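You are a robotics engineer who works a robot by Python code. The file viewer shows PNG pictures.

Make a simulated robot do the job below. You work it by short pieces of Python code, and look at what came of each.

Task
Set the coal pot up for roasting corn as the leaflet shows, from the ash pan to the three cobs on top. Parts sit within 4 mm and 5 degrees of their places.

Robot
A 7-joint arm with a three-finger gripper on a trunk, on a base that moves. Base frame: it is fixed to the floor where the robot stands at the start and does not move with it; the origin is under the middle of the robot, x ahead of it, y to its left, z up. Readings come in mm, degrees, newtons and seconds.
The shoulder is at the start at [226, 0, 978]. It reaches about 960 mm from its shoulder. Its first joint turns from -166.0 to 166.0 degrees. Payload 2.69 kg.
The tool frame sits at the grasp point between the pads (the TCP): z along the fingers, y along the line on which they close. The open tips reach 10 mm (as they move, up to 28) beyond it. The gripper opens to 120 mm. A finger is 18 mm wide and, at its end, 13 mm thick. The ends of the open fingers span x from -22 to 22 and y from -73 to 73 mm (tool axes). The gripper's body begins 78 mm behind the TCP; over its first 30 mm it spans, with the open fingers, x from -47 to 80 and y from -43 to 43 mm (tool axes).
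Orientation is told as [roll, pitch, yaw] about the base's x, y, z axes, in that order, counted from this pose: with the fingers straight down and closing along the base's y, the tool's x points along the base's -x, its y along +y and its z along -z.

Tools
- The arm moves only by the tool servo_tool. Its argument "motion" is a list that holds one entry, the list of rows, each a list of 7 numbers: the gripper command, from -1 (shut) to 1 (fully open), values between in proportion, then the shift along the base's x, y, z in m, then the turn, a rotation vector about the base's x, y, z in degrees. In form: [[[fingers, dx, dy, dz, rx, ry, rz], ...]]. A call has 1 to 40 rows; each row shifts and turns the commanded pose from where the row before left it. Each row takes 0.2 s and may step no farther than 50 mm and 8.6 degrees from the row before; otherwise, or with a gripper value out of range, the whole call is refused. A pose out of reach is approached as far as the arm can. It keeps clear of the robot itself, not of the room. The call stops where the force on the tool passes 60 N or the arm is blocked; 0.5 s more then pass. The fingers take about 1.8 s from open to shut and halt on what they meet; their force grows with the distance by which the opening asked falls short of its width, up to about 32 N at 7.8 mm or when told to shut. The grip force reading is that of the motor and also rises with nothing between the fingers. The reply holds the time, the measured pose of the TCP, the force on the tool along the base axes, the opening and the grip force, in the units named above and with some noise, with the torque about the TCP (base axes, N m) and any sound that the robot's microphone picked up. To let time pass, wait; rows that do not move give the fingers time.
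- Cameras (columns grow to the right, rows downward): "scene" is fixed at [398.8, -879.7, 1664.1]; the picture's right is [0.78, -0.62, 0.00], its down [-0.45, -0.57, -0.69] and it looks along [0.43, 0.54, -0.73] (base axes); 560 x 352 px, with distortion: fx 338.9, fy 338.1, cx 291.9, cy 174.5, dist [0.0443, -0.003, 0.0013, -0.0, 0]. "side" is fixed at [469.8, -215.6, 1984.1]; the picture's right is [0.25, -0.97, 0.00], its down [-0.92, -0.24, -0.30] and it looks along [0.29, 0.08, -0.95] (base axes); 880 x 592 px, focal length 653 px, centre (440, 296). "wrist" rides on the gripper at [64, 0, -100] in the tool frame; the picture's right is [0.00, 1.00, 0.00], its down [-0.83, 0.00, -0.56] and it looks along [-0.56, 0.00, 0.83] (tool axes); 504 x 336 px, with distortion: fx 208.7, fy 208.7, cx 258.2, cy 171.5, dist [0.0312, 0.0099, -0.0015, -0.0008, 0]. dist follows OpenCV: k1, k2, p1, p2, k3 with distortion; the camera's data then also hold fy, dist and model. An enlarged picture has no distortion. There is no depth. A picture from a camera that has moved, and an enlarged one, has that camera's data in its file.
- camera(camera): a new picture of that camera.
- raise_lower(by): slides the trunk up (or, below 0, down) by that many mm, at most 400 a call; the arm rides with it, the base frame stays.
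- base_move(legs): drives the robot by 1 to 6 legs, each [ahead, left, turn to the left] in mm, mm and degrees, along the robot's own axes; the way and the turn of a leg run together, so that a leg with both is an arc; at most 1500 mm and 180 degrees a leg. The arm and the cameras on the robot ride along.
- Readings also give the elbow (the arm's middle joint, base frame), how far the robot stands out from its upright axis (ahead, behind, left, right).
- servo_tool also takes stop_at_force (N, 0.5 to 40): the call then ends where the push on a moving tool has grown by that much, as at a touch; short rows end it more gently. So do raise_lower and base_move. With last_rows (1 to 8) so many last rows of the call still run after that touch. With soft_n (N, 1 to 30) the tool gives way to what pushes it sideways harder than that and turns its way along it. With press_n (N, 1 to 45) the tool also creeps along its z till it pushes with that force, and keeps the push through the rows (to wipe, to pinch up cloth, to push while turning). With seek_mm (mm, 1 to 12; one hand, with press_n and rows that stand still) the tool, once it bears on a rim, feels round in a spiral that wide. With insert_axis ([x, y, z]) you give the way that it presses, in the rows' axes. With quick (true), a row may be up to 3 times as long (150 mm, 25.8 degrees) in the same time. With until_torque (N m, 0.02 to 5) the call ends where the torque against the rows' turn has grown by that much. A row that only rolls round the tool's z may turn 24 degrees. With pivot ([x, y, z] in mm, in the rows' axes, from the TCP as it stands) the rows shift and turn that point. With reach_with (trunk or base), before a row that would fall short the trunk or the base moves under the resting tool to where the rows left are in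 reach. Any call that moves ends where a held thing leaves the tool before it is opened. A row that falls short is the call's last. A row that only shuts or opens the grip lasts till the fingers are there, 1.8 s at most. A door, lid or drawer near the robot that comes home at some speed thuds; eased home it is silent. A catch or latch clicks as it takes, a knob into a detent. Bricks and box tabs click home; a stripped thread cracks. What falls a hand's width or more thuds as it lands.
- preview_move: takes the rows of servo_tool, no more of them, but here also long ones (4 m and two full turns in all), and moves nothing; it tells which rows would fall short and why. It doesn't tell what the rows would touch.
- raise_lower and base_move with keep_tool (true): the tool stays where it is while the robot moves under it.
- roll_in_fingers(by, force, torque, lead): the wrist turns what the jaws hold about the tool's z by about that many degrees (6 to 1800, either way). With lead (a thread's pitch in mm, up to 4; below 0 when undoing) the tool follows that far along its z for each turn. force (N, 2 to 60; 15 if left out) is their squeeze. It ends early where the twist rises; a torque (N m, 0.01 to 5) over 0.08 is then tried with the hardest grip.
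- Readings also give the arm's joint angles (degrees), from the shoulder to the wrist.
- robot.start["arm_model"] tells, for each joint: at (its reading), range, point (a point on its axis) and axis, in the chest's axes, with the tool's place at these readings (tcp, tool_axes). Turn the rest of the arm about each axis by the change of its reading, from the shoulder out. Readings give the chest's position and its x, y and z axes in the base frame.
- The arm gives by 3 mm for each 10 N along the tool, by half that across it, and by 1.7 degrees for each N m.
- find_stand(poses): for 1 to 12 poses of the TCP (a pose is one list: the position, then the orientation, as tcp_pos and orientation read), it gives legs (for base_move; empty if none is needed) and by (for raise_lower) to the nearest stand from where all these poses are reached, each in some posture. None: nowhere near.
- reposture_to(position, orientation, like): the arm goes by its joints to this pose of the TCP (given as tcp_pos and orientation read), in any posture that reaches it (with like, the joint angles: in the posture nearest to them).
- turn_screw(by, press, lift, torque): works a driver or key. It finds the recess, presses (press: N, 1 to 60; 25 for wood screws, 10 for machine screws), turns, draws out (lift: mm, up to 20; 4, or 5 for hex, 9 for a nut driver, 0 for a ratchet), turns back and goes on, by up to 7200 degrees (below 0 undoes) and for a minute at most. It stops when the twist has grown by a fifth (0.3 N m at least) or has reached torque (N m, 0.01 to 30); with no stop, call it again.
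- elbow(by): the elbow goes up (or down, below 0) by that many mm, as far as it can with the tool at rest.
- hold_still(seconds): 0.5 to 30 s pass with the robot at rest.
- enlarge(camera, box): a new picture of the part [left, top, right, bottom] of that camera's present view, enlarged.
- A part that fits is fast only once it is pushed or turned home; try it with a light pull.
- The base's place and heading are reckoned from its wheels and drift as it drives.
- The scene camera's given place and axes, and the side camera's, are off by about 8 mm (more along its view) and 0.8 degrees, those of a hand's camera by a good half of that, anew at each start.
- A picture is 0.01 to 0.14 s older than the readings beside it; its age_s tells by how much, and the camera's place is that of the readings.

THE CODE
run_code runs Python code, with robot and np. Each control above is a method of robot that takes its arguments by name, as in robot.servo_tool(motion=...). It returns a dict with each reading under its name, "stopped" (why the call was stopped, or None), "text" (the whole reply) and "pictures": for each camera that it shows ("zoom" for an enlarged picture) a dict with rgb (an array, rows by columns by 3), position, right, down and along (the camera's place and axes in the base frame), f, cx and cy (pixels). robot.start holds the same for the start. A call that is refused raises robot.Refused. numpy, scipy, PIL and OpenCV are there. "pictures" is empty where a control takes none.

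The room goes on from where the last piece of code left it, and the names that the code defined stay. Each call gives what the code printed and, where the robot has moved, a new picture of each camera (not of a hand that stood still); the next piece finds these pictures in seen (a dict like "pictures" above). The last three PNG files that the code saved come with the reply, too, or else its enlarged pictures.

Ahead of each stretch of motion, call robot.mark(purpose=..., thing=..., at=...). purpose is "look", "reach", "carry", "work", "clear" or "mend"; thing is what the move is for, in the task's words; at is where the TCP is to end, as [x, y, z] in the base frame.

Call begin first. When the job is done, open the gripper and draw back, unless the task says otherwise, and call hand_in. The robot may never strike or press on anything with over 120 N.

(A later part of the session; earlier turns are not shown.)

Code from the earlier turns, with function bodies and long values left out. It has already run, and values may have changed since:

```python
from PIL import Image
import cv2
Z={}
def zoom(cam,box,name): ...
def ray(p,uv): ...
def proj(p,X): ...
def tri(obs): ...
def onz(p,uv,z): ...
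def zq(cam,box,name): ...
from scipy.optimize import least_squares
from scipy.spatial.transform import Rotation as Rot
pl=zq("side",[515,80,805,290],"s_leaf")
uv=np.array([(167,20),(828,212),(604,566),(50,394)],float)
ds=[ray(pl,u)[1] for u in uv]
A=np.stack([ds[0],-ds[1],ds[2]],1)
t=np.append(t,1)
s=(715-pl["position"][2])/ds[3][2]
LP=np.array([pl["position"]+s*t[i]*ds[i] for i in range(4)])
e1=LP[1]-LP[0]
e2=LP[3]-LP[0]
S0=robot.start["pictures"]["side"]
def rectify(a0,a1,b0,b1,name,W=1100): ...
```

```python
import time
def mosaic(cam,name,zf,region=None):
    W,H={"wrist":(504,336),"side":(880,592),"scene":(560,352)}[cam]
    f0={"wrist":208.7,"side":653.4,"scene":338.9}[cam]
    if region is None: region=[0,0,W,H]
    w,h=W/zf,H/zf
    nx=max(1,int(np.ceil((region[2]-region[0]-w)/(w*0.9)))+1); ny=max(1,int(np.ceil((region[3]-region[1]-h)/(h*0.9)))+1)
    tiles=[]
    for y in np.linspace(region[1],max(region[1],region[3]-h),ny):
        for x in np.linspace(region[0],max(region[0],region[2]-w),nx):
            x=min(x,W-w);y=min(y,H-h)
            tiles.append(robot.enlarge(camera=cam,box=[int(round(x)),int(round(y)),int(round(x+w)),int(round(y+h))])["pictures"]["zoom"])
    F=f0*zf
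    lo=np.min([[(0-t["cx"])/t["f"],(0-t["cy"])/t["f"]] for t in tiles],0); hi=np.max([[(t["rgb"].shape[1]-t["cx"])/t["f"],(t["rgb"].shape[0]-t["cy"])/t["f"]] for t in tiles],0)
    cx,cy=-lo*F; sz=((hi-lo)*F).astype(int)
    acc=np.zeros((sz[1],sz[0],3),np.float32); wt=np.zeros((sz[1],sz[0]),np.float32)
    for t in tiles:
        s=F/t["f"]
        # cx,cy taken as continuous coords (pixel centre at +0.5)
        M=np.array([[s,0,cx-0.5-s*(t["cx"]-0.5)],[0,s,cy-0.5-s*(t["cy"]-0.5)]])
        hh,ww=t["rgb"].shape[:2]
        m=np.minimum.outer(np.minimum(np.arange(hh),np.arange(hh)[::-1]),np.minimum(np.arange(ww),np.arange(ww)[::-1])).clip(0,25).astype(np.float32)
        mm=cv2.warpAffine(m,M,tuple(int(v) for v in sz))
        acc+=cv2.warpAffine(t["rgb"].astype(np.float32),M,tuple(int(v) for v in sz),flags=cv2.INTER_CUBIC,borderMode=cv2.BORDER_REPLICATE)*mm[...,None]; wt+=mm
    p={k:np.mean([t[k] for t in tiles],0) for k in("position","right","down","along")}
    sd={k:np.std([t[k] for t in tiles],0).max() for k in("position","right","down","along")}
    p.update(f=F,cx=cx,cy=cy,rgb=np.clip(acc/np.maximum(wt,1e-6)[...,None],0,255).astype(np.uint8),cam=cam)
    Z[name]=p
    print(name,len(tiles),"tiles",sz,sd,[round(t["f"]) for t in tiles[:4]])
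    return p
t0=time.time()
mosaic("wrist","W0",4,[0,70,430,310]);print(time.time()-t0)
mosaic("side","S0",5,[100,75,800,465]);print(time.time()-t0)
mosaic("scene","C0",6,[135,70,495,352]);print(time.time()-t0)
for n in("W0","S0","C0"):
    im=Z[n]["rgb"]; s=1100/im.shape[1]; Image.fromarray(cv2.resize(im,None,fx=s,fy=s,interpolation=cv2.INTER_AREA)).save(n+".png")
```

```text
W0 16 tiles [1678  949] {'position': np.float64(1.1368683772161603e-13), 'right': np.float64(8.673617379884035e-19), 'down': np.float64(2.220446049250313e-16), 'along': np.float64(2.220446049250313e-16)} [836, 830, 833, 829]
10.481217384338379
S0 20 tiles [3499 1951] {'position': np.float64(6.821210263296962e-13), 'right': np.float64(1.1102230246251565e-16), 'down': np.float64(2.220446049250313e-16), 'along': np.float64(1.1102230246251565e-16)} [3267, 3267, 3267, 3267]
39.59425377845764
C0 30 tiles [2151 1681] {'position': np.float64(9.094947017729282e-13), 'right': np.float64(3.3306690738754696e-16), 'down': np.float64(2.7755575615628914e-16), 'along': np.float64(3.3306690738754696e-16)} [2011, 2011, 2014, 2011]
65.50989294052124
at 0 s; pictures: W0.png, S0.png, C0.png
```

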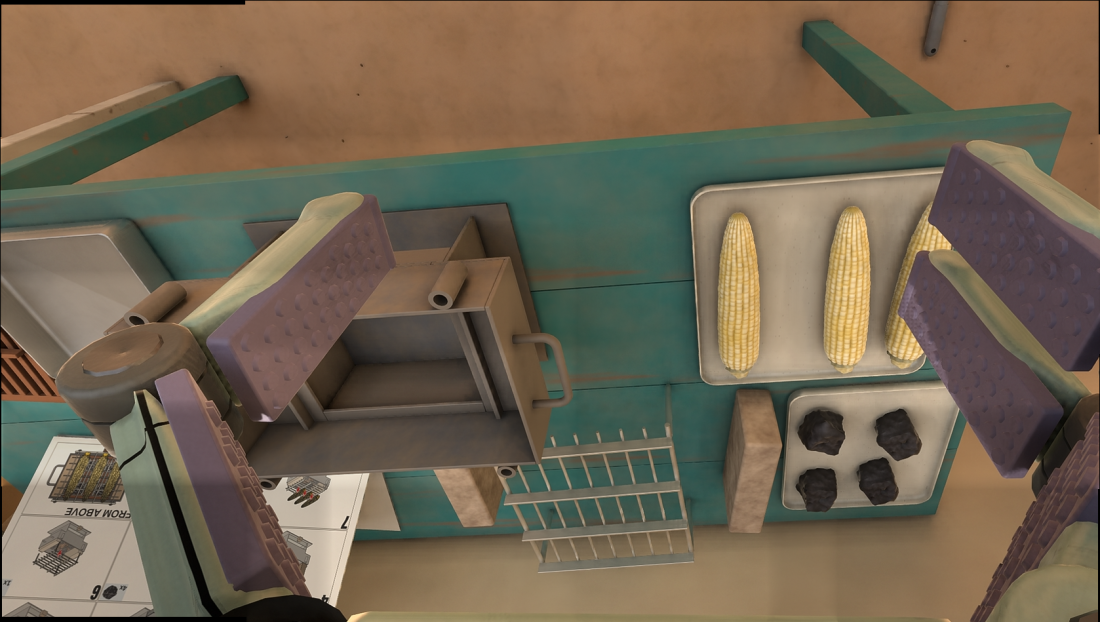

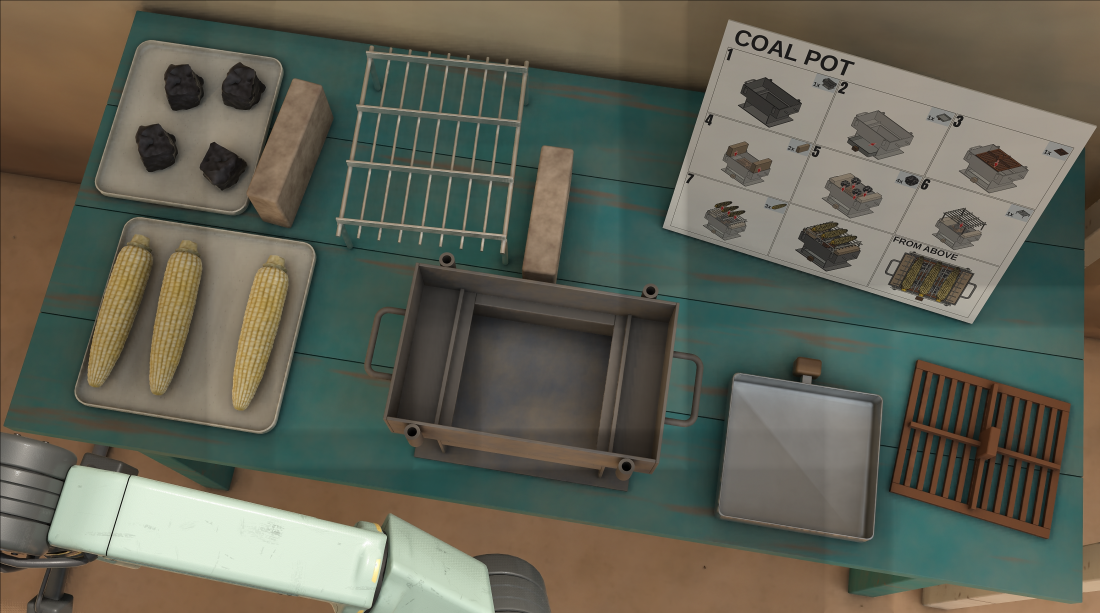

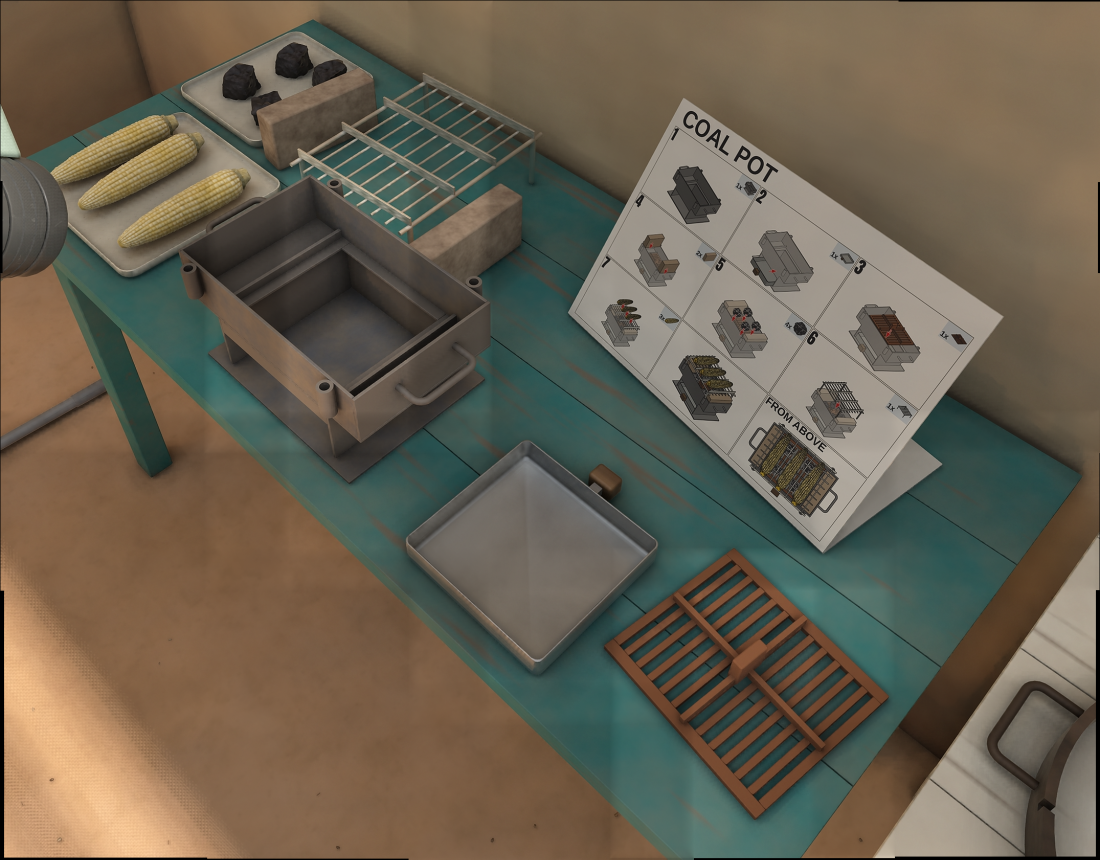

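```python
# ---- parametric scene model ----
P=dict(zt=720.,
 pot_x=790.,pot_y=-135.,pot_a=5.7, sk_u=104.,sk_v=120.,sk_z=152., rim_u=94.,rim_v=154.,rim_z=150., pl_u=107.,pl_v=133.,pl_z=3., box_z=90.,
 tb_x=650.,tb_y=-150.,tb_a=5.7,tb_d=600.,tb_l=600.,tb_r=700.)
for c in("side","scene","wrist"):
    for k in("tx","ty","tz","rx","ry","rz"): P[c+"_"+k]=0.
for i in range(4):
    for j,k in enumerate("xyz"): P["lf%d%s"%(i,k)]=LP[i][j]
def Rz(a): a=np.radians(a); return np.array([[np.cos(a),-np.sin(a),0],[np.sin(a),np.cos(a),0],[0,0,1]])
def rv(v): return Rot.from_rotvec(np.radians(v)).as_matrix()
STAND={"W0":0}   # view -> stand index
def camof(n,P):
    p=Z[n];c=p["cam"]
    R=np.stack([p["right"],p["down"],p["along"]],1); U,_,Vt=np.linalg.svd(R);R=U@Vt
    o=p["position"]+R@np.array([P[c+"_tx"],P[c+"_ty"],P[c+"_tz"]])
    R=R@rv([P[c+"_rx"],P[c+"_ry"],P[c+"_rz"]])
    if c=="wrist":
        o=o+np.array([P.get(n+"_t"+k,0) for k in"xyz"]); R=rv([P.get(n+"_r"+k,0) for k in"xyz"])@R
        s="st%d"%STAND[n]
        if s+"_x" in P:   # reckoned frame at that stand -> model frame
            Q=Rz(P[s+"_a"]); c0=np.array([790,-135,0.]); o=Q@(o-c0)+c0+np.array([P[s+"_x"],P[s+"_y"],0]); R=Q@R
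    return dict(position=o,right=R[:,0],down=R[:,1],along=R[:,2],f=p["f"],cx=p["cx"],cy=p["cy"],rgb=p["rgb"])
def fr(P,n,uvw): return np.array([P[n+"_x"],P[n+"_y"],P["zt"]])+np.asarray(uvw,float)@Rz(P[n+"_a"]).T
def pt(P,n):
    sg={"FL":(-1,1),"FR":(-1,-1),"BL":(1,1),"BR":(1,-1)}
    k,c=n.split(".")
    if k=="lf": return np.array([P["lf"+c+q] for q in"xyz"])
    a,b=sg[c]
    if k in("sk","rim","pl"): return fr(P,"pot",[a*P[k+"_u"],b*P[k+"_v"],P[k+"_z"]])
    if k=="box": return fr(P,"pot",[a*P["rim_u"],b*P["rim_v"],P["box_z"]])
    if k=="tb": return fr(P,"tb",[0 if a<0 else P["tb_d"],P["tb_l"] if b>0 else -P["tb_r"],0])
O={"W0":{"sk.FL":(439,300),"sk.FR":(135,320),"sk.BL":(506,472),"sk.BR":(269,484),"pl.FL":(506,204),"pl.FR":(244,224),"tb.FL":(1071,112),"tb.BL":(937,514),"lf.2":(53,436),"rim.FL":(489,308),"rim.BL":(541,463),"box.FL":(508,257)},
"S0":{"sk.FL":(412,432),"sk.FR":(626,466),"sk.BL":(446,260),"sk.BR":(650,291),"pl.FL":(414,457),"pl.FR":(627,490),"tb.FL":(5,426),"tb.BL":(137,10),"tb.FR":(1083,602),"lf.3":(663,228),"lf.2":(972,323),"lf.0":(728,20),"lf.1":(1096,126),"rim.FL":(384,418),"rim.BL":(416,264),"rim.BR":(679,304),"rim.FR":(658,461)},
"C0":{"sk.FL":(188,268),"sk.FR":(325,386),"sk.BL":(335,183),"sk.BR":(474,282),"pl.FL":(208,353),"pl.FR":(349,482),"pl.BR":(485,379),"tb.BL":(313,19),"tb.BR":(1082,474),"lf.3":(568,313),"lf.2":(822,552),"lf.0":(683,98),"lf.1":(1003,317),"rim.FL":(179,253),"rim.BL":(309,177),"rim.BR":(491,303),"rim.FR":(356,402),"box.FR":(361,442)}}
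SIG={}
for c in("side","scene"):
    for k,s in zip(("tx","ty","tz","rx","ry","rz"),(5,5,9,.5,.5,.5)): SIG[c+"_"+k]=(0,s)
for k,s in zip(("tx","ty","tz","rx","ry","rz"),(3,3,5,.3,.3,.3)): SIG["wrist_"+k]=(0,s)
keys=list(P)
def res(x):
    Q=dict(zip(keys,x));r=[]
    for n,ob in O.items():
        c=camof(n,Q);s=Z[n]["rgb"].shape[1]/1100
        for k,uv in ob.items(): r+=list(proj(c,pt(Q,k))[0]/s-uv)
    r+=[(Q[k]-m)/s for k,(m,s) in SIG.items()]
    return np.array(r)
so=least_squares(res,[P[k] for k in keys],loss="soft_l1")
P.update(zip(keys,so.x));print(np.round(so.fun,1));print({k:round(v,2) for k,v in P.items()})
```

```text
[ 0.3 -0.   1.9  1.2  0.4  0.  -1.6  0.3 -0.6 -0.6 -0.7  0.3  0.6 -0.2
 -2.1  0.6  0.3  0.4 -0.2 -1.5 -1.  -1.3  1.   0.4 -0.   0.2  0.1  0.3
  0.5 -0.6  0.1 -0.8  0.3 -0.7 -0.1  0.4 -0.4  0.1  0.3  0.2 -0.2 -1.
  0.1 -0.2  0.3  0.7 -0.1  0.1 -0.   0.  -0.4  0.5 -0.1 -0.2 -0.5 -0.3
  0.3  1.2  0.2  0.8 -0.2  0.3 -0.5  0.4  0.2 -0.4  0.2  0.2  0.5  0.6
 -0.6 -0.  -0.2  0.3  0.1  0.2 -0.1  0.1  0.  -0.1  0.1 -0.1  0.  -0.
  0.1 -2.6  0.8 -1.3 -1.1  0.6 -0.5 -1.4  0.8 -0.   0.3  0.3 -0.5 -1.1
  0.1 -0.3 -0.2 -1.  -0.1  0.1  0.2  1.7 -0.1 -0.2  0.9 -0.1 -0.8 -1.1]
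{'zt': np.float64(724.38), 'pot_x': np.float64(782.21), 'pot_y': np.float64(-135.99), 'pot_a': np.float64(5.65), 'sk_u': np.float64(103.7), 'sk_v': np.float64(119.14), 'sk_z': np.float64(152.73), 'rim_u': np.float64(93.21), 'rim_v': np.float64(153.52), 'rim_z': np.float64(151.01), 'pl_u': np.float64(103.63), 'pl_v': np.float64(133.5), 'pl_z': np.float64(1.21), 'box_z': np.float64(83.66), 'tb_x': np.float64(631.78), 'tb_y': np.float64(-117.9), 'tb_a': np.float64(5.64), 'tb_d': np.float64(615.13), 'tb_l': np.float64(616.16), 'tb_r': np.float64(723.34), 'side_tx': np.float64(1.53), 'side_ty': np.float64(1.6), 'side_tz': np.float64(-4.88), 'side_rx': np.float64(-0.54), 'side_ry': np.float64(0.07), 'side_rz': np.float64(-0.17), 'scene_tx': np.float64(-0.94), 'scene_ty': np.float64(-5.04), 'scene_tz': np.float64(-0.99), 'scene_rx': np.float64(0.03), 'scene_ry': np.float64(0.11), 'scene_rz': np.float64(0.83), 'wrist_tx': np.float64(-0.2), 'wrist_ty': np.float64(-0.5), 'wrist_tz': np.float64(4.26), 'wrist_rx': np.float64(-0.02), 'wrist_ry': np.float64(-0.23), 'wrist_rz': np.float64(-0.33), 'lf0x': np.float64(1192.95), 'lf0y': np.float64(-254.05), 'lf0z': np.float64(988.1), 'lf1x': np.float64(1166.21), 'lf1y': np.float64(-670.45), 'lf1z': np.float64(986.25), 'lf2x': np.float64(1015.47), 'lf2y': np.float64(-660.12), 'lf2z': np.float64(730.81), 'lf3x': np.float64(1044.47), 'lf3y': np.float64(-244.82), 'lf3z': np.float64(729.92)}
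at 0 s; pictures: none, as the robot has not moved
```

```python
def crop(n,X,half,size=540,Q=None):
    c=camof(n,Q or P); q=proj(c,np.array(X,float))[0]; d=(np.array(X)-c["position"])@c["along"]; h=half*c["f"]/d
    s=size/(2*h); M=np.array([[s,0,-(q[0]-h)*s+0.5*s-0.5],[0,s,-(q[1]-h)*s+0.5*s-0.5]])
    src=c["rgb"] if s>0.7 else cv2.GaussianBlur(c["rgb"],(0,0),0.4/s)
    o=dict(c); o["rgb"]=cv2.warpAffine(src,M,(size,size),flags=cv2.INTER_CUBIC); o["f"]=c["f"]*s;o["cx"]=(c["cx"]-(q[0]-h))*s;o["cy"]=(c["cy"]-(q[1]-h))*s
    return o
def bright(im,g=0.7): return (255*(im/255.)**g).astype(np.uint8)
def sheet(cs,name,cols=2,g=0.7):
    ims=[bright(c["rgb"] if isinstance(c,dict) else c,g) for c in cs]
    while len(ims)%cols: ims.append(np.zeros_like(ims[0]))
    Image.fromarray(np.vstack([np.hstack(ims[i:i+cols]) for i in range(0,len(ims),cols)])).save(name)
def V(n,uv): 
    return camof(n,P),np.array(uv)*Z[n]["rgb"].shape[1]/1100
kn=tri([V("S0",(809,365)),V("C0",(606,476))]);print(kn)
gk=tri([V("S0",(992,441)),V("C0",(749,656))]);print(gk)
k1=[crop("S0",kn[0]-[5,0,10],40),crop("C0",kn[0]-[5,0,10],40),crop("S0",gk[0]-[0,0,15],40),crop("C0",gk[0]-[0,0,15],40)]
sheet(k1,"a.png")
k2=[crop("C0",fr(P,"pot",[-94,0,40]),130),crop("W0",fr(P,"pot",[-94,100,40]),70),crop("S0",fr(P,"pot",[-94,100,40]),50),crop("S0",fr(P,"pot",[-94,-100,40]),50)]
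sheet(k2,"b.png")
for a,b in[((735,374),(526,441)),((882,396),(658,543)),((872,540),(536,663)),((718,513),(405,541))]: print("pan",tri([V("S0",a),V("C0",b)]))
for a,b in[((919,360),(733,548)),((1071,403),(889,696)),((1049,537),(758,815)),((892,490),(604,646))]: print("grate",tri([V("S0",a),V("C0",b)]))
```

```text
(array([ 899.1, -462.1,  751.9]), [0.2, 0.2])
(array([ 858. , -693.2,  759.8]), [0.7, 0.7])
pan (array([ 863. , -374.4,  754. ]), [0.4, 0.4])
pan (array([ 881.1, -555.6,  756.3]), [0.6, 0.6])
pan (array([ 703.5, -572.6,  755.5]), [0.4, 0.4])
pan (array([ 688.5, -389.7,  751. ]), [0.7, 0.7])
grate (array([ 948.1, -600.1,  732.9]), [0.4, 0.4])
grate (array([ 942. , -794.7,  730.6]), [0.3, 0.3])
grate (array([ 767.4, -786.9,  731.3]), [0.4, 0.4])
grate (array([ 773.8, -593.1,  731.5]), [1.2, 1.2])
at 0 s; pictures: a.png, b.png
```

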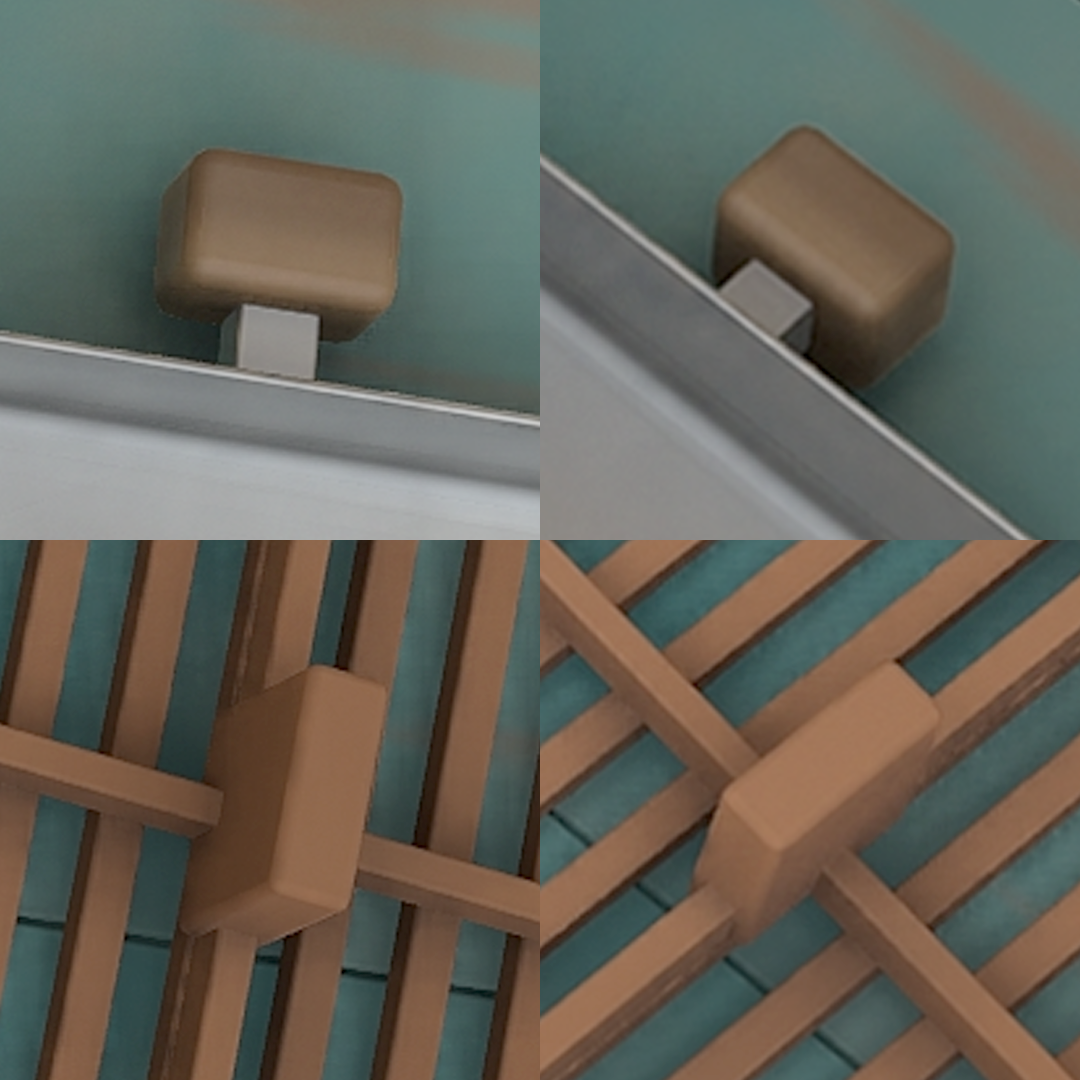

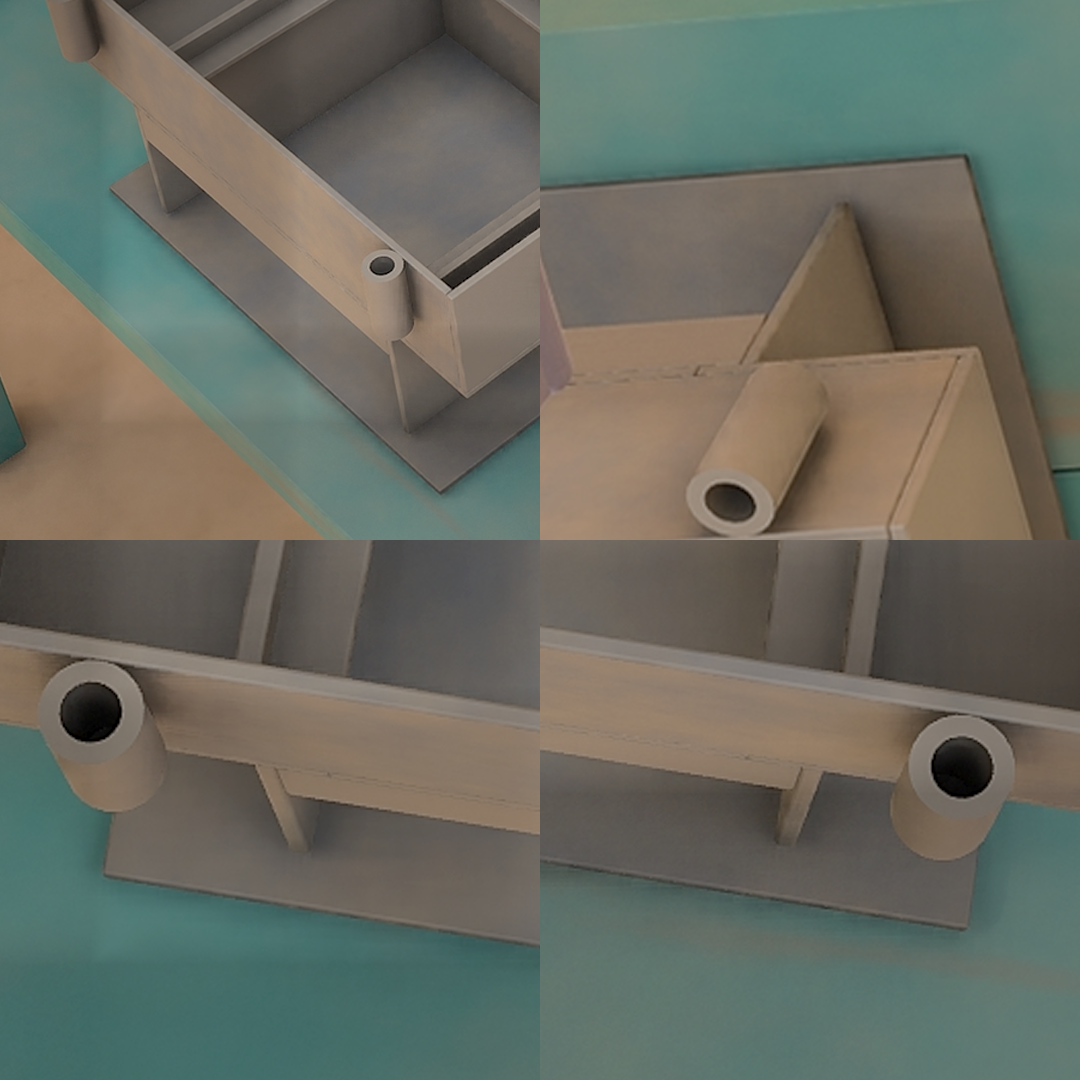

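```python
np.set_printoptions(suppress=True,precision=2,linewidth=160)
def loc(n,X,Q=None):
    Q=Q or P
    return ((np.array(X)-[Q[n+"_x"],Q[n+"_y"],Q["zt"]])@Rz(Q[n+"_a"])).round(1)
def onplane(c,uv,X0,nrm):
    o,d=ray(c,uv); return o+d*((np.array(X0)-o)@nrm)/(d@nrm)
eu=Rz(P["pot_a"])[:,0]; F0=fr(P,"pot",[-P["rim_u"],0,0])
for c,uv in[(k2[2],(290,849-540)),(k2[2],(305,851-540)),(k2[2],(290,795-540)),(k2[3],(778-540,843-540)),(k2[3],(793-540,845-540)),(k2[3],(793-540,790-540)),(k2[1],(836-540,204)),(k2[1],(848-540,203)),(k2[1],(768-540,314))]:
    print(loc("pot",onplane(c,uv,F0,eu)))
for nm,a,b in[("ledgeBL",(476,304),(345,247)),("ribL",(463,289),(338,230)),("ribR",(629,315),(452,316))]: 
    t=tri([V("S0",a),V("C0",b)]);print(nm,loc("pot",t[0]),t[1])
for nm,a,b in[("brR top far L",(542,146),(500,184)),("brR top far R",(574,150),(523,198)),("brL near L",(248,187),(258,110)),("brL near R",(275,199),(271,121)),("brL far L",(293,79),(358,67)),("brL far R",(322,86),(374,76)),
  ("g bar0 L",(336,218),(298,149)),("g bar0 R",(507,235),(412,222)),("g bar3 L",(367,51),(423,74)),("g bar3 R",(528,66),(537,133)),("g leg far R",(526,104),(532,183)),("g rod nearL",(339,235),(291,165)),("g rod farR",(527,62),(541,135))]:
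    print(nm,tri([V("S0",a),V("C0",b)]))
print(onz(*V("S0",(523,271)),800),onz(*V("S0",(556,274)),800))
for uv in[(42,312),(297,353),(726,420),(1082,476),(78,206),(345,248),(1082,360),(108,104),(330,138),(675,191)]: print(loc("tb",onz(*V("S0",uv),P["zt"])))
```

```text
[-93.2  99.9  -1. ]
[-93.2  96.9  -0.6]
[-93.2  95.2  53.6]
[-93.2 -96.6  -3.5]
[-93.2 -99.5  -3. ]
[-93.2 -95.9  52.8]
[-93.2  95.8   2.7]
[-93.2  99.2   2.7]
[-93.2  94.8  59.4]
ledgeBL [78.8 82.5 88.2] [1.9, 1.9]
ribL [ 88.  100.8 100.4] [1.1, 1.1]
ribR [  87.5 -101.    98.5] [1.6, 1.6]
brR top far L (array([1080.9,  -68.3,  806.2]), [0.2, 0.2])
brR top far R (array([1085.3, -109.3,  806.8]), [0.0, 0.0])
brL near L (array([926.5, 276.2, 806.6]), [2.8, 2.8])
brL near R (array([921. , 235.9, 810.9]), [0.2, 0.2])
brL far L (array([1089.6,  269.1,  810.6]), [0.6, 0.6])
brL far R (array([1088. ,  227. ,  816.4]), [2.0, 2.0])
g bar0 L (array([913.7, 152.6, 815.2]), [0.3, 0.3])
g bar0 R (array([948.1, -57.5, 808.8]), [1.0, 1.0])
g bar3 L (array([1149.8,  187.1,  815.5]), [0.9, 0.9])
g bar3 R (array([1185.8,  -21.8,  811.4]), [0.0, 0.0])
g leg far R (array([1180.1,  -20.5,  725.9]), [0.8, 0.8])
g rod nearL (array([897.4, 146.6, 800.7]), [1.2, 1.2])
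g rod farR (array([1198.2,  -16.9,  799.6]), [0.3, 0.3])
[911.3 -88.4 800. ] [ 917.9 -128.9  800. ]
[153.7 614.9   0. ]
[152.3 275.5   0. ]
[ 152.7 -277.8    0. ]
[ 152.5 -721.6    0. ]
[306.4 612.    0. ]
[304.4 245.5   0. ]
[ 304.3 -720.8    0. ]
[462.3 615.4   0. ]
[460.2 300.3   0. ]
[ 456.9 -176.4    0. ]
at 0 s; pictures: none, as the robot has not moved
```

```python
from scipy.ndimage import map_coordinates
P.update(pl_z=3.,wall=3.,lo_v=96.,mouth_z=59.,sk_r=9.,sk_ri=5.2,sk_h=40.,rib_v=100.,rib_z=99.,led_u=77.,led_v=83.,led_z=87.,
 pan_x=784.,pan_y=-473.,pan_a=5.5,pan_u=89.5,pan_v=92.5,pan_h=30.,kn_c=115.,kn_u=11.,kn_v=16.,kn_z0=2.,kn_z1=28.,
 gr_x=857.8,gr_y=-693.7,gr_a=-2.1,gr_u=87.3,gr_v=97.2,gr_h=6.,gk_u=18.,gk_v=7.,gk_z=36.,gr_rib=14.,
 brR_x=999.,brR_y=-98.7,brR_a=6.7,brL_x=1006.,brL_y=252.,brL_a=-3.,br_u=87.,br_v=21.,br_h=84.,
 gl_x=1049.3,gl_y=65.1,gl_a=8.8,gl_u=120.,gl_v=104.,gl_zr=76.,gl_zb=89.,gl_len=137.,gl_r=3.,gl_lr=3.5,gl_wr=2.,gl_zw=76.,gl_bt=1.5,gl_zb0=77.)
P["tb_d"]=612.
def pose(P,n):
    R=Rz(P[n+"_a"])@rv([P.get(n+"_p",0),P.get(n+"_q",0),0]); return R,np.array([P[n+"_x"],P[n+"_y"],P["zt"]+P.get(n+"_dz",0)])
def B(u0,u1,v0,v1,z0,z1,r=0,occ=True,ed="all"): return ("box",np.array([min(u0,u1),min(v0,v1),z0],float),np.array([max(u0,u1),max(v0,v1),z1],float),r,occ,ed)
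def Ln(a,b,r=0,dark=False): return ("line",np.array(a,float),np.array(b,float),r,dark)
def Ci(c,r): return ("circ",np.array(c,float),r)
def prims(P,k):
    g=P;L=[]
    if k=="tb":
        d,l,r=g["tb_d"],g["tb_l"],-g["tb_r"]
        for i in(1,2,3): L.append(Ln([d*i/4,r,0],[d*i/4,l,0],dark=True))
    if k=="pot":
        u,v,w,z,bz=g["rim_u"],g["rim_v"],g["wall"],g["rim_z"],g["box_z"]
        L.append(B(-g["pl_u"],g["pl_u"],-g["pl_v"],g["pl_v"],0,g["pl_z"],ed="top"))
        for s in(1,-1):
            L+=[B(s*u,s*(u-w),-v,v,bz,z,ed=None),B(-u,u,s*v,s*(v-w),bz,z,ed=None),B(-u,u,s*g["led_v"],s*v,bz,g["led_z"],ed=None),B(s*g["led_u"],s*u,-v,v,bz,g["led_z"],ed=None)]
            L+=[B(-u,u,s*g["lo_v"],s*(g["lo_v"]+w),g["pl_z"],bz,ed=None),B(-u,u,s*g["rib_v"],s*(g["rib_v"]+4),g["led_z"],g["rib_z"],ed=None)]
            L+=[Ln([-u,s*g["lo_v"],6],[-u,s*g["lo_v"],55]),Ln([-u,s*(g["lo_v"]+w),6],[-u,s*(g["lo_v"]+w),80])]
            L+=[Ln([s*u,-v,z],[s*u,v,z]),Ln([-u,s*v,z],[u,s*v,z]),Ln([s*(u-w),-v,z],[s*(u-w),v,z]),Ln([-u,s*(v-w),z],[u,s*(v-w),z])]
            L+=[Ln([-u,s*v,bz],[u,s*v,bz]),Ln([-u,s*v,bz],[-u,s*102,bz]),Ln([-u,s*v,bz],[-u,s*v,z]),Ln([u,s*v,bz],[u,s*v,z])]
            L+=[Ln([-85,s*g["rib_v"],g["rib_z"]],[85,s*g["rib_v"],g["rib_z"]]),Ln([-85,s*g.get("rib_v2",104),g["rib_z"]],[85,s*g.get("rib_v2",104),g["rib_z"]]),Ln([-72,s*g["led_v"],g["led_z"]],[72,s*g["led_v"],g["led_z"]]),Ln([s*g["led_u"],-80,g["led_z"]],[s*g["led_u"],80,g["led_z"]])]
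            for t in(1,-1):
                c=np.array([s*g["sk_u"],t*g["sk_v"],g["sk_z"]])
                L+=[Ci(c,g["sk_ri"]),Ci(c,g["sk_r"]),B(c[0]-8,c[0]+8,c[1]-8,c[1]+8,c[2]-40,c[2]-0.1,ed=None)]
        L+=[B(-u,-u+w,-96,96,g["mouth_z"],bz,ed=None),B(u-w,u,-96,96,0,bz,ed=None),Ln([-u,-94,g["mouth_z"]],[-u,94,g["mouth_z"]])]
    if k=="pan":
        u,v,h=g["pan_u"],g["pan_v"],g["pan_h"]
        for s in(1,-1):
            L+=[Ln([s*(u-.6),-v+10,h],[s*(u-.6),v-10,h],dark=-1),Ln([-u+10,s*(v-.6),h],[u-10,s*(v-.6),h],dark=-1),B(s*u,s*(u-1.2),-v,v,0,h,ed=None),B(-u,u,s*v,s*(v-1.2),0,h,ed=None)]
        L+=[B(-u,u,-v,v,0,1.5,ed=None),B(g["kn_c"]-g["kn_u"],g["kn_c"]+g["kn_u"],-g["kn_v"],g["kn_v"],g["kn_z0"],g["kn_z1"],r=4),B(u,105,-6,6,9,21,ed=None)]
    if k=="gr":
        u,v=g["gr_u"],g["gr_v"]
        L+=[B(-u,u,-v,v,0,g["gr_h"],ed="top"),B(-g["gk_u"],g["gk_u"],-g["gk_v"],g["gk_v"],0,g["gk_z"],r=2)]
        L+=[B(-u+6,u-6,-3,3,0,g["gr_rib"],ed="top"),B(-3,3,-v+6,v-6,0,g["gr_rib"],ed="top")]
    if k=="br": L+=[B(-g["br_u"],g["br_u"],-g["br_v"],g["br_v"],0,g["br_h"],r=3,ed="nobottom")]
    if k=="gl":
        u,v=g["gl_u"],g["gl_v"]
        for i in range(-4,5): L.append(Ln([-g["gl_len"],v*i/4,g["gl_zr" if abs(i)==4 else "gl_zw"]],[g["gl_len"],v*i/4,g["gl_zr" if abs(i)==4 else "gl_zw"]],r=g["gl_r"] if abs(i)==4 else g["gl_wr"]))
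        for a in(-1,-1/3,1/3,1): L.append(B(a*u-g["gl_bt"],a*u+g["gl_bt"],-v-2,v+2,g["gl_zb0"],g["gl_zb"],r=0.01))
        for s in(1,-1):
            for t in(1,-1): L.append(Ln([s*u,t*v,5],[s*u,t*v,70],r=g["gl_lr"]))
    return L
def kind(n):
    for k in("tb","pot","pan","gr","br","gl"):
        if n.startswith(k): return k
def samples(P,n,o,struct=None,step=8.):
    # returns points, tangents, flags, structure (fixed between calls)
    R,t=pose(P,n); ol=(o-t)@R; X=[];T=[];F=[];st=[];it=iter(struct) if struct is not None else None
    def line(a,b,r,sg,fl,on=True):
        m=next(it) if it is not None else ((max(2,min(40,int(np.linalg.norm(b-a)/step)+2)) if on else 0),sg)
        st.append(m);m,sg=m
        if m==0: return
        s=(np.arange(m)+.7)/(m+.4); x=a+s[:,None]*(b-a); d=(b-a)/np.linalg.norm(b-a)
        if r: nn=np.cross(d,a-ol); x=x+sg*r*nn/np.linalg.norm(nn)
        X.append(x);T.append(np.tile(d,(m,1)));F.append(np.full(m,fl))
    for p in prims(P,kind(n)):
        if p[0]=="line":
            for sg in((1,-1) if p[3] else (0,)): line(p[1],p[2],p[3],sg,int(p[4]))
        elif p[0]=="circ":
            a=np.arange(12)*np.pi/6; X.append(p[1]+p[2]*np.stack([np.cos(a),np.sin(a),0*a],1));T.append(np.stack([-np.sin(a),np.cos(a),0*a],1));F.append(np.zeros(12))
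        elif p[5]:
            lo,hi,r=p[1]+p[3],p[2]-p[3],p[3]
            for ax in range(3):
                i,j=[q for q in range(3) if q!=ax]
                for si in(0,1):
                    for sj in(0,1):
                        if p[5]=="top" and not(ax<2 and sj==1): continue
                        if p[5]=="nobottom" and ax<2 and sj==0: continue
                        a=lo.copy();a[i]=(lo,hi)[si][i];a[j]=(lo,hi)[sj][j];b=a.copy();b[ax]=hi[ax]
                        if it is not None: line(a,b,r,0,0); continue
                        fi=(ol[i]-a[i])*(2*si-1)>0;fj=(ol[j]-a[j])*(2*sj-1)>0
                        out=np.zeros(3);out[i]=2*si-1;out[j]=2*sj-1
                        line(a,b,r,np.sign(np.cross(b-a,a-ol)@out),0,on=(fi!=fj) if r else (fi or fj))
    return np.vstack(X)@R.T+t,np.vstack(T)@R.T,np.concatenate(F),st
def occluded(P,objs,o,X,own):
    hid=np.zeros(len(X),bool)
    for n in objs:
        R,t=pose(P,n); ol=(o-t)@R; D=(X-t)@R-ol; D[np.abs(D)<1e-9]=1e-9; Ld=np.linalg.norm(D,axis=1)
        for p in prims(P,kind(n)):
            if p[0]!="box": continue
            e=(0.15+p[3]*0.6) if n==own else -1.
            t0=(p[1]+e-ol)/D;t1=(p[2]-e-ol)/D; a=np.minimum(t0,t1).max(1);b=np.maximum(t0,t1).min(1)
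            hid|=(a<b)&(b>0)&(a<1-0.1/Ld)
    return hid
MASK={};SEES={}
def visible(P,v,n,objs=None):
    c=camof(v,P);X,T,F,st=samples(P,n,c["position"]); q=proj(c,X);H,W=c["rgb"].shape[:2]
    ok=((X-c["position"])@c["along"]>20)&(q[:,0]>15)&(q[:,0]<W-15)&(q[:,1]>15)&(q[:,1]<H-15)&~occluded(P,objs or SEES[v],c["position"],X,n)
    if v in MASK: ok[ok]&=~MASK[v][q[ok,1].astype(int),q[ok,0].astype(int)]
    return c,X,T,F,st,q,ok
IMF={}
def assoc(P,v,n,rng):
    c,X,T,F,st,q,ok=visible(P,v,n)
    if v not in IMF: IMF[v]=cv2.GaussianBlur(np.sqrt(c["rgb"].astype(np.float32)*255),(0,0),0.8)
    im=IMF[v];idx=np.where(ok)[0]
    if len(idx)==0: return None
    q=q[idx];t=proj(c,X[idx]+T[idx]*.1)-q;t/=np.linalg.norm(t,axis=1)[:,None];nr=np.stack([-t[:,1],t[:,0]],1)
    ppm=c["f"]/((X[idx]-c["position"])@c["along"]); R=np.maximum(rng*ppm,2.)
    s=np.arange(-int(R.max())-3,int(R.max())+3.01,.25)
    pts=q[:,None,None]+nr[:,None,None]*s[None,:,None,None]+t[:,None,None]*np.array([-2,-1,0,1,2.])[None,None,:,None]-0.5
    pr=np.stack([map_coordinates(im[...,k],[pts[...,1],pts[...,0]],order=1,mode="nearest").mean(2) for k in range(3)],-1)
    from scipy.ndimage import gaussian_filter1d as gf
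    g=np.linalg.norm(gf(pr,3,axis=1,order=1),axis=2)*4; lap=gf(pr.mean(2),5,axis=1,order=2)*40
    g=np.where(F[idx,None]==0,g,lap*F[idx,None])
    pk=(g>=np.roll(g,1,1))&(g>=np.roll(g,-1,1))&(np.abs(s)[None]<=R[:,None])
    sc=np.where(pk,g*np.exp(-(s[None]/R[:,None])**2),0);j=sc.argmax(1);good=sc.max(1)>2.0
    return dict(v=v,n=n,st=st,idx=idx[good],q=(q+nr*s[j][:,None])[good],nr=nr[good],ppm=ppm[good])
DEP={"tb":("tb_",),"pot":("sk_","rim_","pl_","box_z","wall","lo_v","mouth_z","rib_","led_"),"pan":("pan_u","pan_v","pan_h","kn_"),"gr":("gr_u","gr_v","gr_h","gr_rib","gk_"),"br":("br_",),"gl":("gl_",)}
def dep(a,k):
    v=a["v"];return k=="zt" or k.startswith((a["n"]+"_",v+"_",Z[v]["cam"]+"_")+DEP[kind(a["n"])]) or (v in STAND and k.startswith("st%d_"%STAND[v]))
def ares(P,a):
    c=camof(a["v"],P);X=samples(P,a["n"],c["position"],a["st"])[0][a["idx"]]
    return ((proj(c,X)-a["q"])*a["nr"]).sum(1)/np.maximum(1,a["ppm"]*0.3)
EXTRA=[]  # (function of P -> residuals in sigmas)
def fit(pairs,keys,rngs=(3,2,1.2,1),quiet=False,extra=True):
    for k in keys: P.setdefault(k,0.)
    for rng in rngs:
        As=[a for a in(assoc(P,v,n,rng) for v,n in pairs) if a and len(a["idx"])]
        rs=[];Js=[]
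        for a in As:
            r=ares(P,a);J=np.zeros((len(r),len(keys)))
            for i,k in enumerate(keys):
                if dep(a,k): Q=dict(P);Q[k]+=0.01;J[:,i]=(ares(Q,a)-r)/0.01
            rs.append(r);Js.append(J)
        r=np.concatenate(rs);J=np.vstack(Js)
        H0=np.diag([1/SIG[k][1]**2 if k in SIG else 1/30.**2 for k in keys]);g0=np.array([(P[k]-SIG[k][0])/SIG[k][1]**2 if k in SIG else 0 for k in keys])
        for fn in (EXTRA if extra else []):
            e=fn(P);Je=np.stack([(fn({**P,k:P[k]+0.01})-e)/0.01 for k in keys],1);H0=H0+Je.T@Je;g0=g0+Je.T@e
        dx=np.zeros(len(keys))
        for it in range(12):
            w=0.15/(1+((r+J@dx)/(0.7*max(rng,1)))**2);Hh=J.T@(J*w[:,None])+H0;dx=-np.linalg.solve(Hh,J.T@(w*r)+g0)
        for k,d in zip(keys,dx): P[k]+=d
    sd=np.sqrt(np.diag(np.linalg.inv(Hh)))
    if not quiet: print("n",len(r),"med",np.median(np.abs(r+J@dx)).round(2)," ".join("%s=%.2f(%.1f)"%(k,P[k],s) for k,s in zip(keys,sd)))
def over(v,X0,half,objs=None,size=540):
    cc=crop(v,X0,half,size);im=bright(cc["rgb"]).copy()
    for n in objs or SEES[v]:
        c,X,T,F,st,q,ok=visible(P,v,n)
        for a,b in zip(proj(cc,X[ok]-T[ok]*half/100),proj(cc,X[ok]+T[ok]*half/100)):
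            if np.abs(a).max()<5000: cv2.line(im,tuple(((a-.5)*16).astype(int).tolist()),tuple(((b-.5)*16).astype(int).tolist()),(255,0,0),1,cv2.LINE_AA,4)
    return im
def ctr(n,z=0): R,t=pose(P,n); return t+R@[0,0,z]
ALL=["tb","pot","pan","gr","brR","brL","gl"]
for v in("W0","S0","C0"): SEES[v]=ALL
# open-gripper mask in normalised wrist coordinates
s=Z["W0"]["rgb"].shape[1]/1100
GM=[(np.array(pp,float)*s-[Z["W0"]["cx"],Z["W0"]["cy"]])/Z["W0"]["f"] for pp in([(300,190),(385,185),(405,270),(290,430),(262,470),(320,590),(365,610),(1000,605),(1050,480),(1000,485),(888,320),(905,250),(945,130),(1040,140),(1400,330),(1400,900),(100,900),(140,620),(100,470),(45,380),(90,320),(180,310)],)]
def setmask(v,polys=GM):
    m=np.zeros(Z[v]["rgb"].shape[:2],np.uint8)
    for g in polys: cv2.fillPoly(m,[(g*Z[v]["f"]+[Z[v]["cx"],Z[v]["cy"]]).astype(np.int32)],1)
    MASK[v]=m>0
setmask("W0")
CAMK=[c+"_"+k for c in("side","scene","wrist") for k in("tx","ty","tz","rx","ry","rz")]
def PK(*ns): return [n+"_"+k for n in ns for k in"xya"]
P["rib_v2"]=104.
DIM="sk_u sk_v sk_z sk_r sk_ri rim_u rim_v rim_z pl_u pl_v pl_z box_z wall lo_v mouth_z rib_v rib_v2 rib_z led_u led_v led_z pan_u pan_v pan_h kn_c kn_u kn_v kn_z0 kn_z1 gr_u gr_v gr_h gr_rib gk_u gk_v gk_z br_u br_v br_h gl_u gl_v gl_zr gl_zw gl_zb gl_zb0 gl_r gl_lr gl_wr gl_bt tb_d".split()
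t0=time.time()
fit([(v,n) for v in("W0","S0","C0") for n in ALL],["zt","tb_x","tb_a"]+PK(*ALL[1:])+DIM+CAMK,rngs=(3,2.5,2,1.5,1,1))
print(time.time()-t0)
sheet([over("S0",ctr("pot",100),170),over("C0",ctr("pot",80),170),over("W0",ctr("pot",100),200),over("S0",ctr("gl",60),170)],"a.png",g=1)
sheet([over("S0",ctr("pan",10),135),over("C0",ctr("pan",10),135),over("S0",ctr("gr",10),135),over("C0",ctr("gl",60),230)],"b.png",g=1)
```

```text
n 5203 med 0.24 zt=720.01(4.8) tb_x=629.82(2.9) tb_a=5.48(0.2) pot_x=781.88(3.1) pot_y=-135.99(2.7) pot_a=5.48(0.2) pan_x=783.95(3.3) pan_y=-474.08(3.5) pan_a=5.41(0.2) gr_x=857.31(3.7) gr_y=-695.14(4.5) gr_a=-2.54(0.2) brR_x=998.21(4.0) brR_y=-97.87(3.1) brR_a=6.46(0.3) brL_x=1006.53(4.3) brL_y=254.04(3.5) brL_a=-1.42(0.3) gl_x=1048.14(4.3) gl_y=65.91(3.2) gl_a=8.48(0.2) sk_u=103.73(0.6) sk_v=119.69(0.7) sk_z=155.13(1.3) sk_r=8.94(0.1) sk_ri=5.18(0.1) rim_u=94.48(0.5) rim_v=154.34(0.8) rim_z=154.47(1.2) pl_u=104.39(0.6) pl_v=134.55(0.8) pl_z=3.86(1.0) box_z=85.49(1.1) wall=3.56(0.1) lo_v=95.98(0.6) mouth_z=62.41(1.2) rib_v=99.95(0.6) rib_v2=104.43(0.6) rib_z=100.60(1.1) led_u=77.75(0.5) led_v=85.76(0.5) led_z=88.40(1.1) pan_u=90.43(0.5) pan_v=93.33(0.5) pan_h=31.67(1.0) kn_c=114.71(0.8) kn_u=10.79(0.4) kn_v=15.81(0.3) kn_z0=6.19(2.2) kn_z1=30.47(1.6) gr_u=88.66(0.5) gr_v=98.03(0.6) gr_h=6.86(1.0) gr_rib=16.71(1.0) gk_u=18.01(0.4) gk_v=5.93(0.4) gk_z=42.14(1.5) br_u=87.38(0.6) br_v=20.71(0.2) br_h=85.81(1.0) gl_u=119.70(0.7) gl_v=103.78(0.6) gl_zr=77.64(1.0) gl_zw=78.90(1.0) gl_zb=92.96(1.0) gl_zb0=80.58(1.0) gl_r=2.77(0.1) gl_lr=4.00(0.1) gl_wr=1.58(0.0) gl_bt=1.40(0.2) tb_d=618.49(3.6) side_tx=-0.33(2.5) side_ty=3.32(2.6) side_tz=-5.61(5.2) side_rx=-0.49(0.1) side_ry=0.13(0.1) side_rz=-0.12(0.2) scene_tx=1.03(3.7) scene_ty=-4.53(3.1) scene_tz=-2.52(5.5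) scene_rx=-0.04(0.0) scene_ry=0.03(0.1) scene_rz=0.94(0.1) wrist_tx=-0.33(2.6) wrist_ty=-0.54(2.5) wrist_tz=4.21(3.7) wrist_rx=0.16(0.1) wrist_ry=-0.13(0.1) wrist_rz=-0.27(0.2)
6.525808811187744
at 0 s; pictures: a.png, b.png
```

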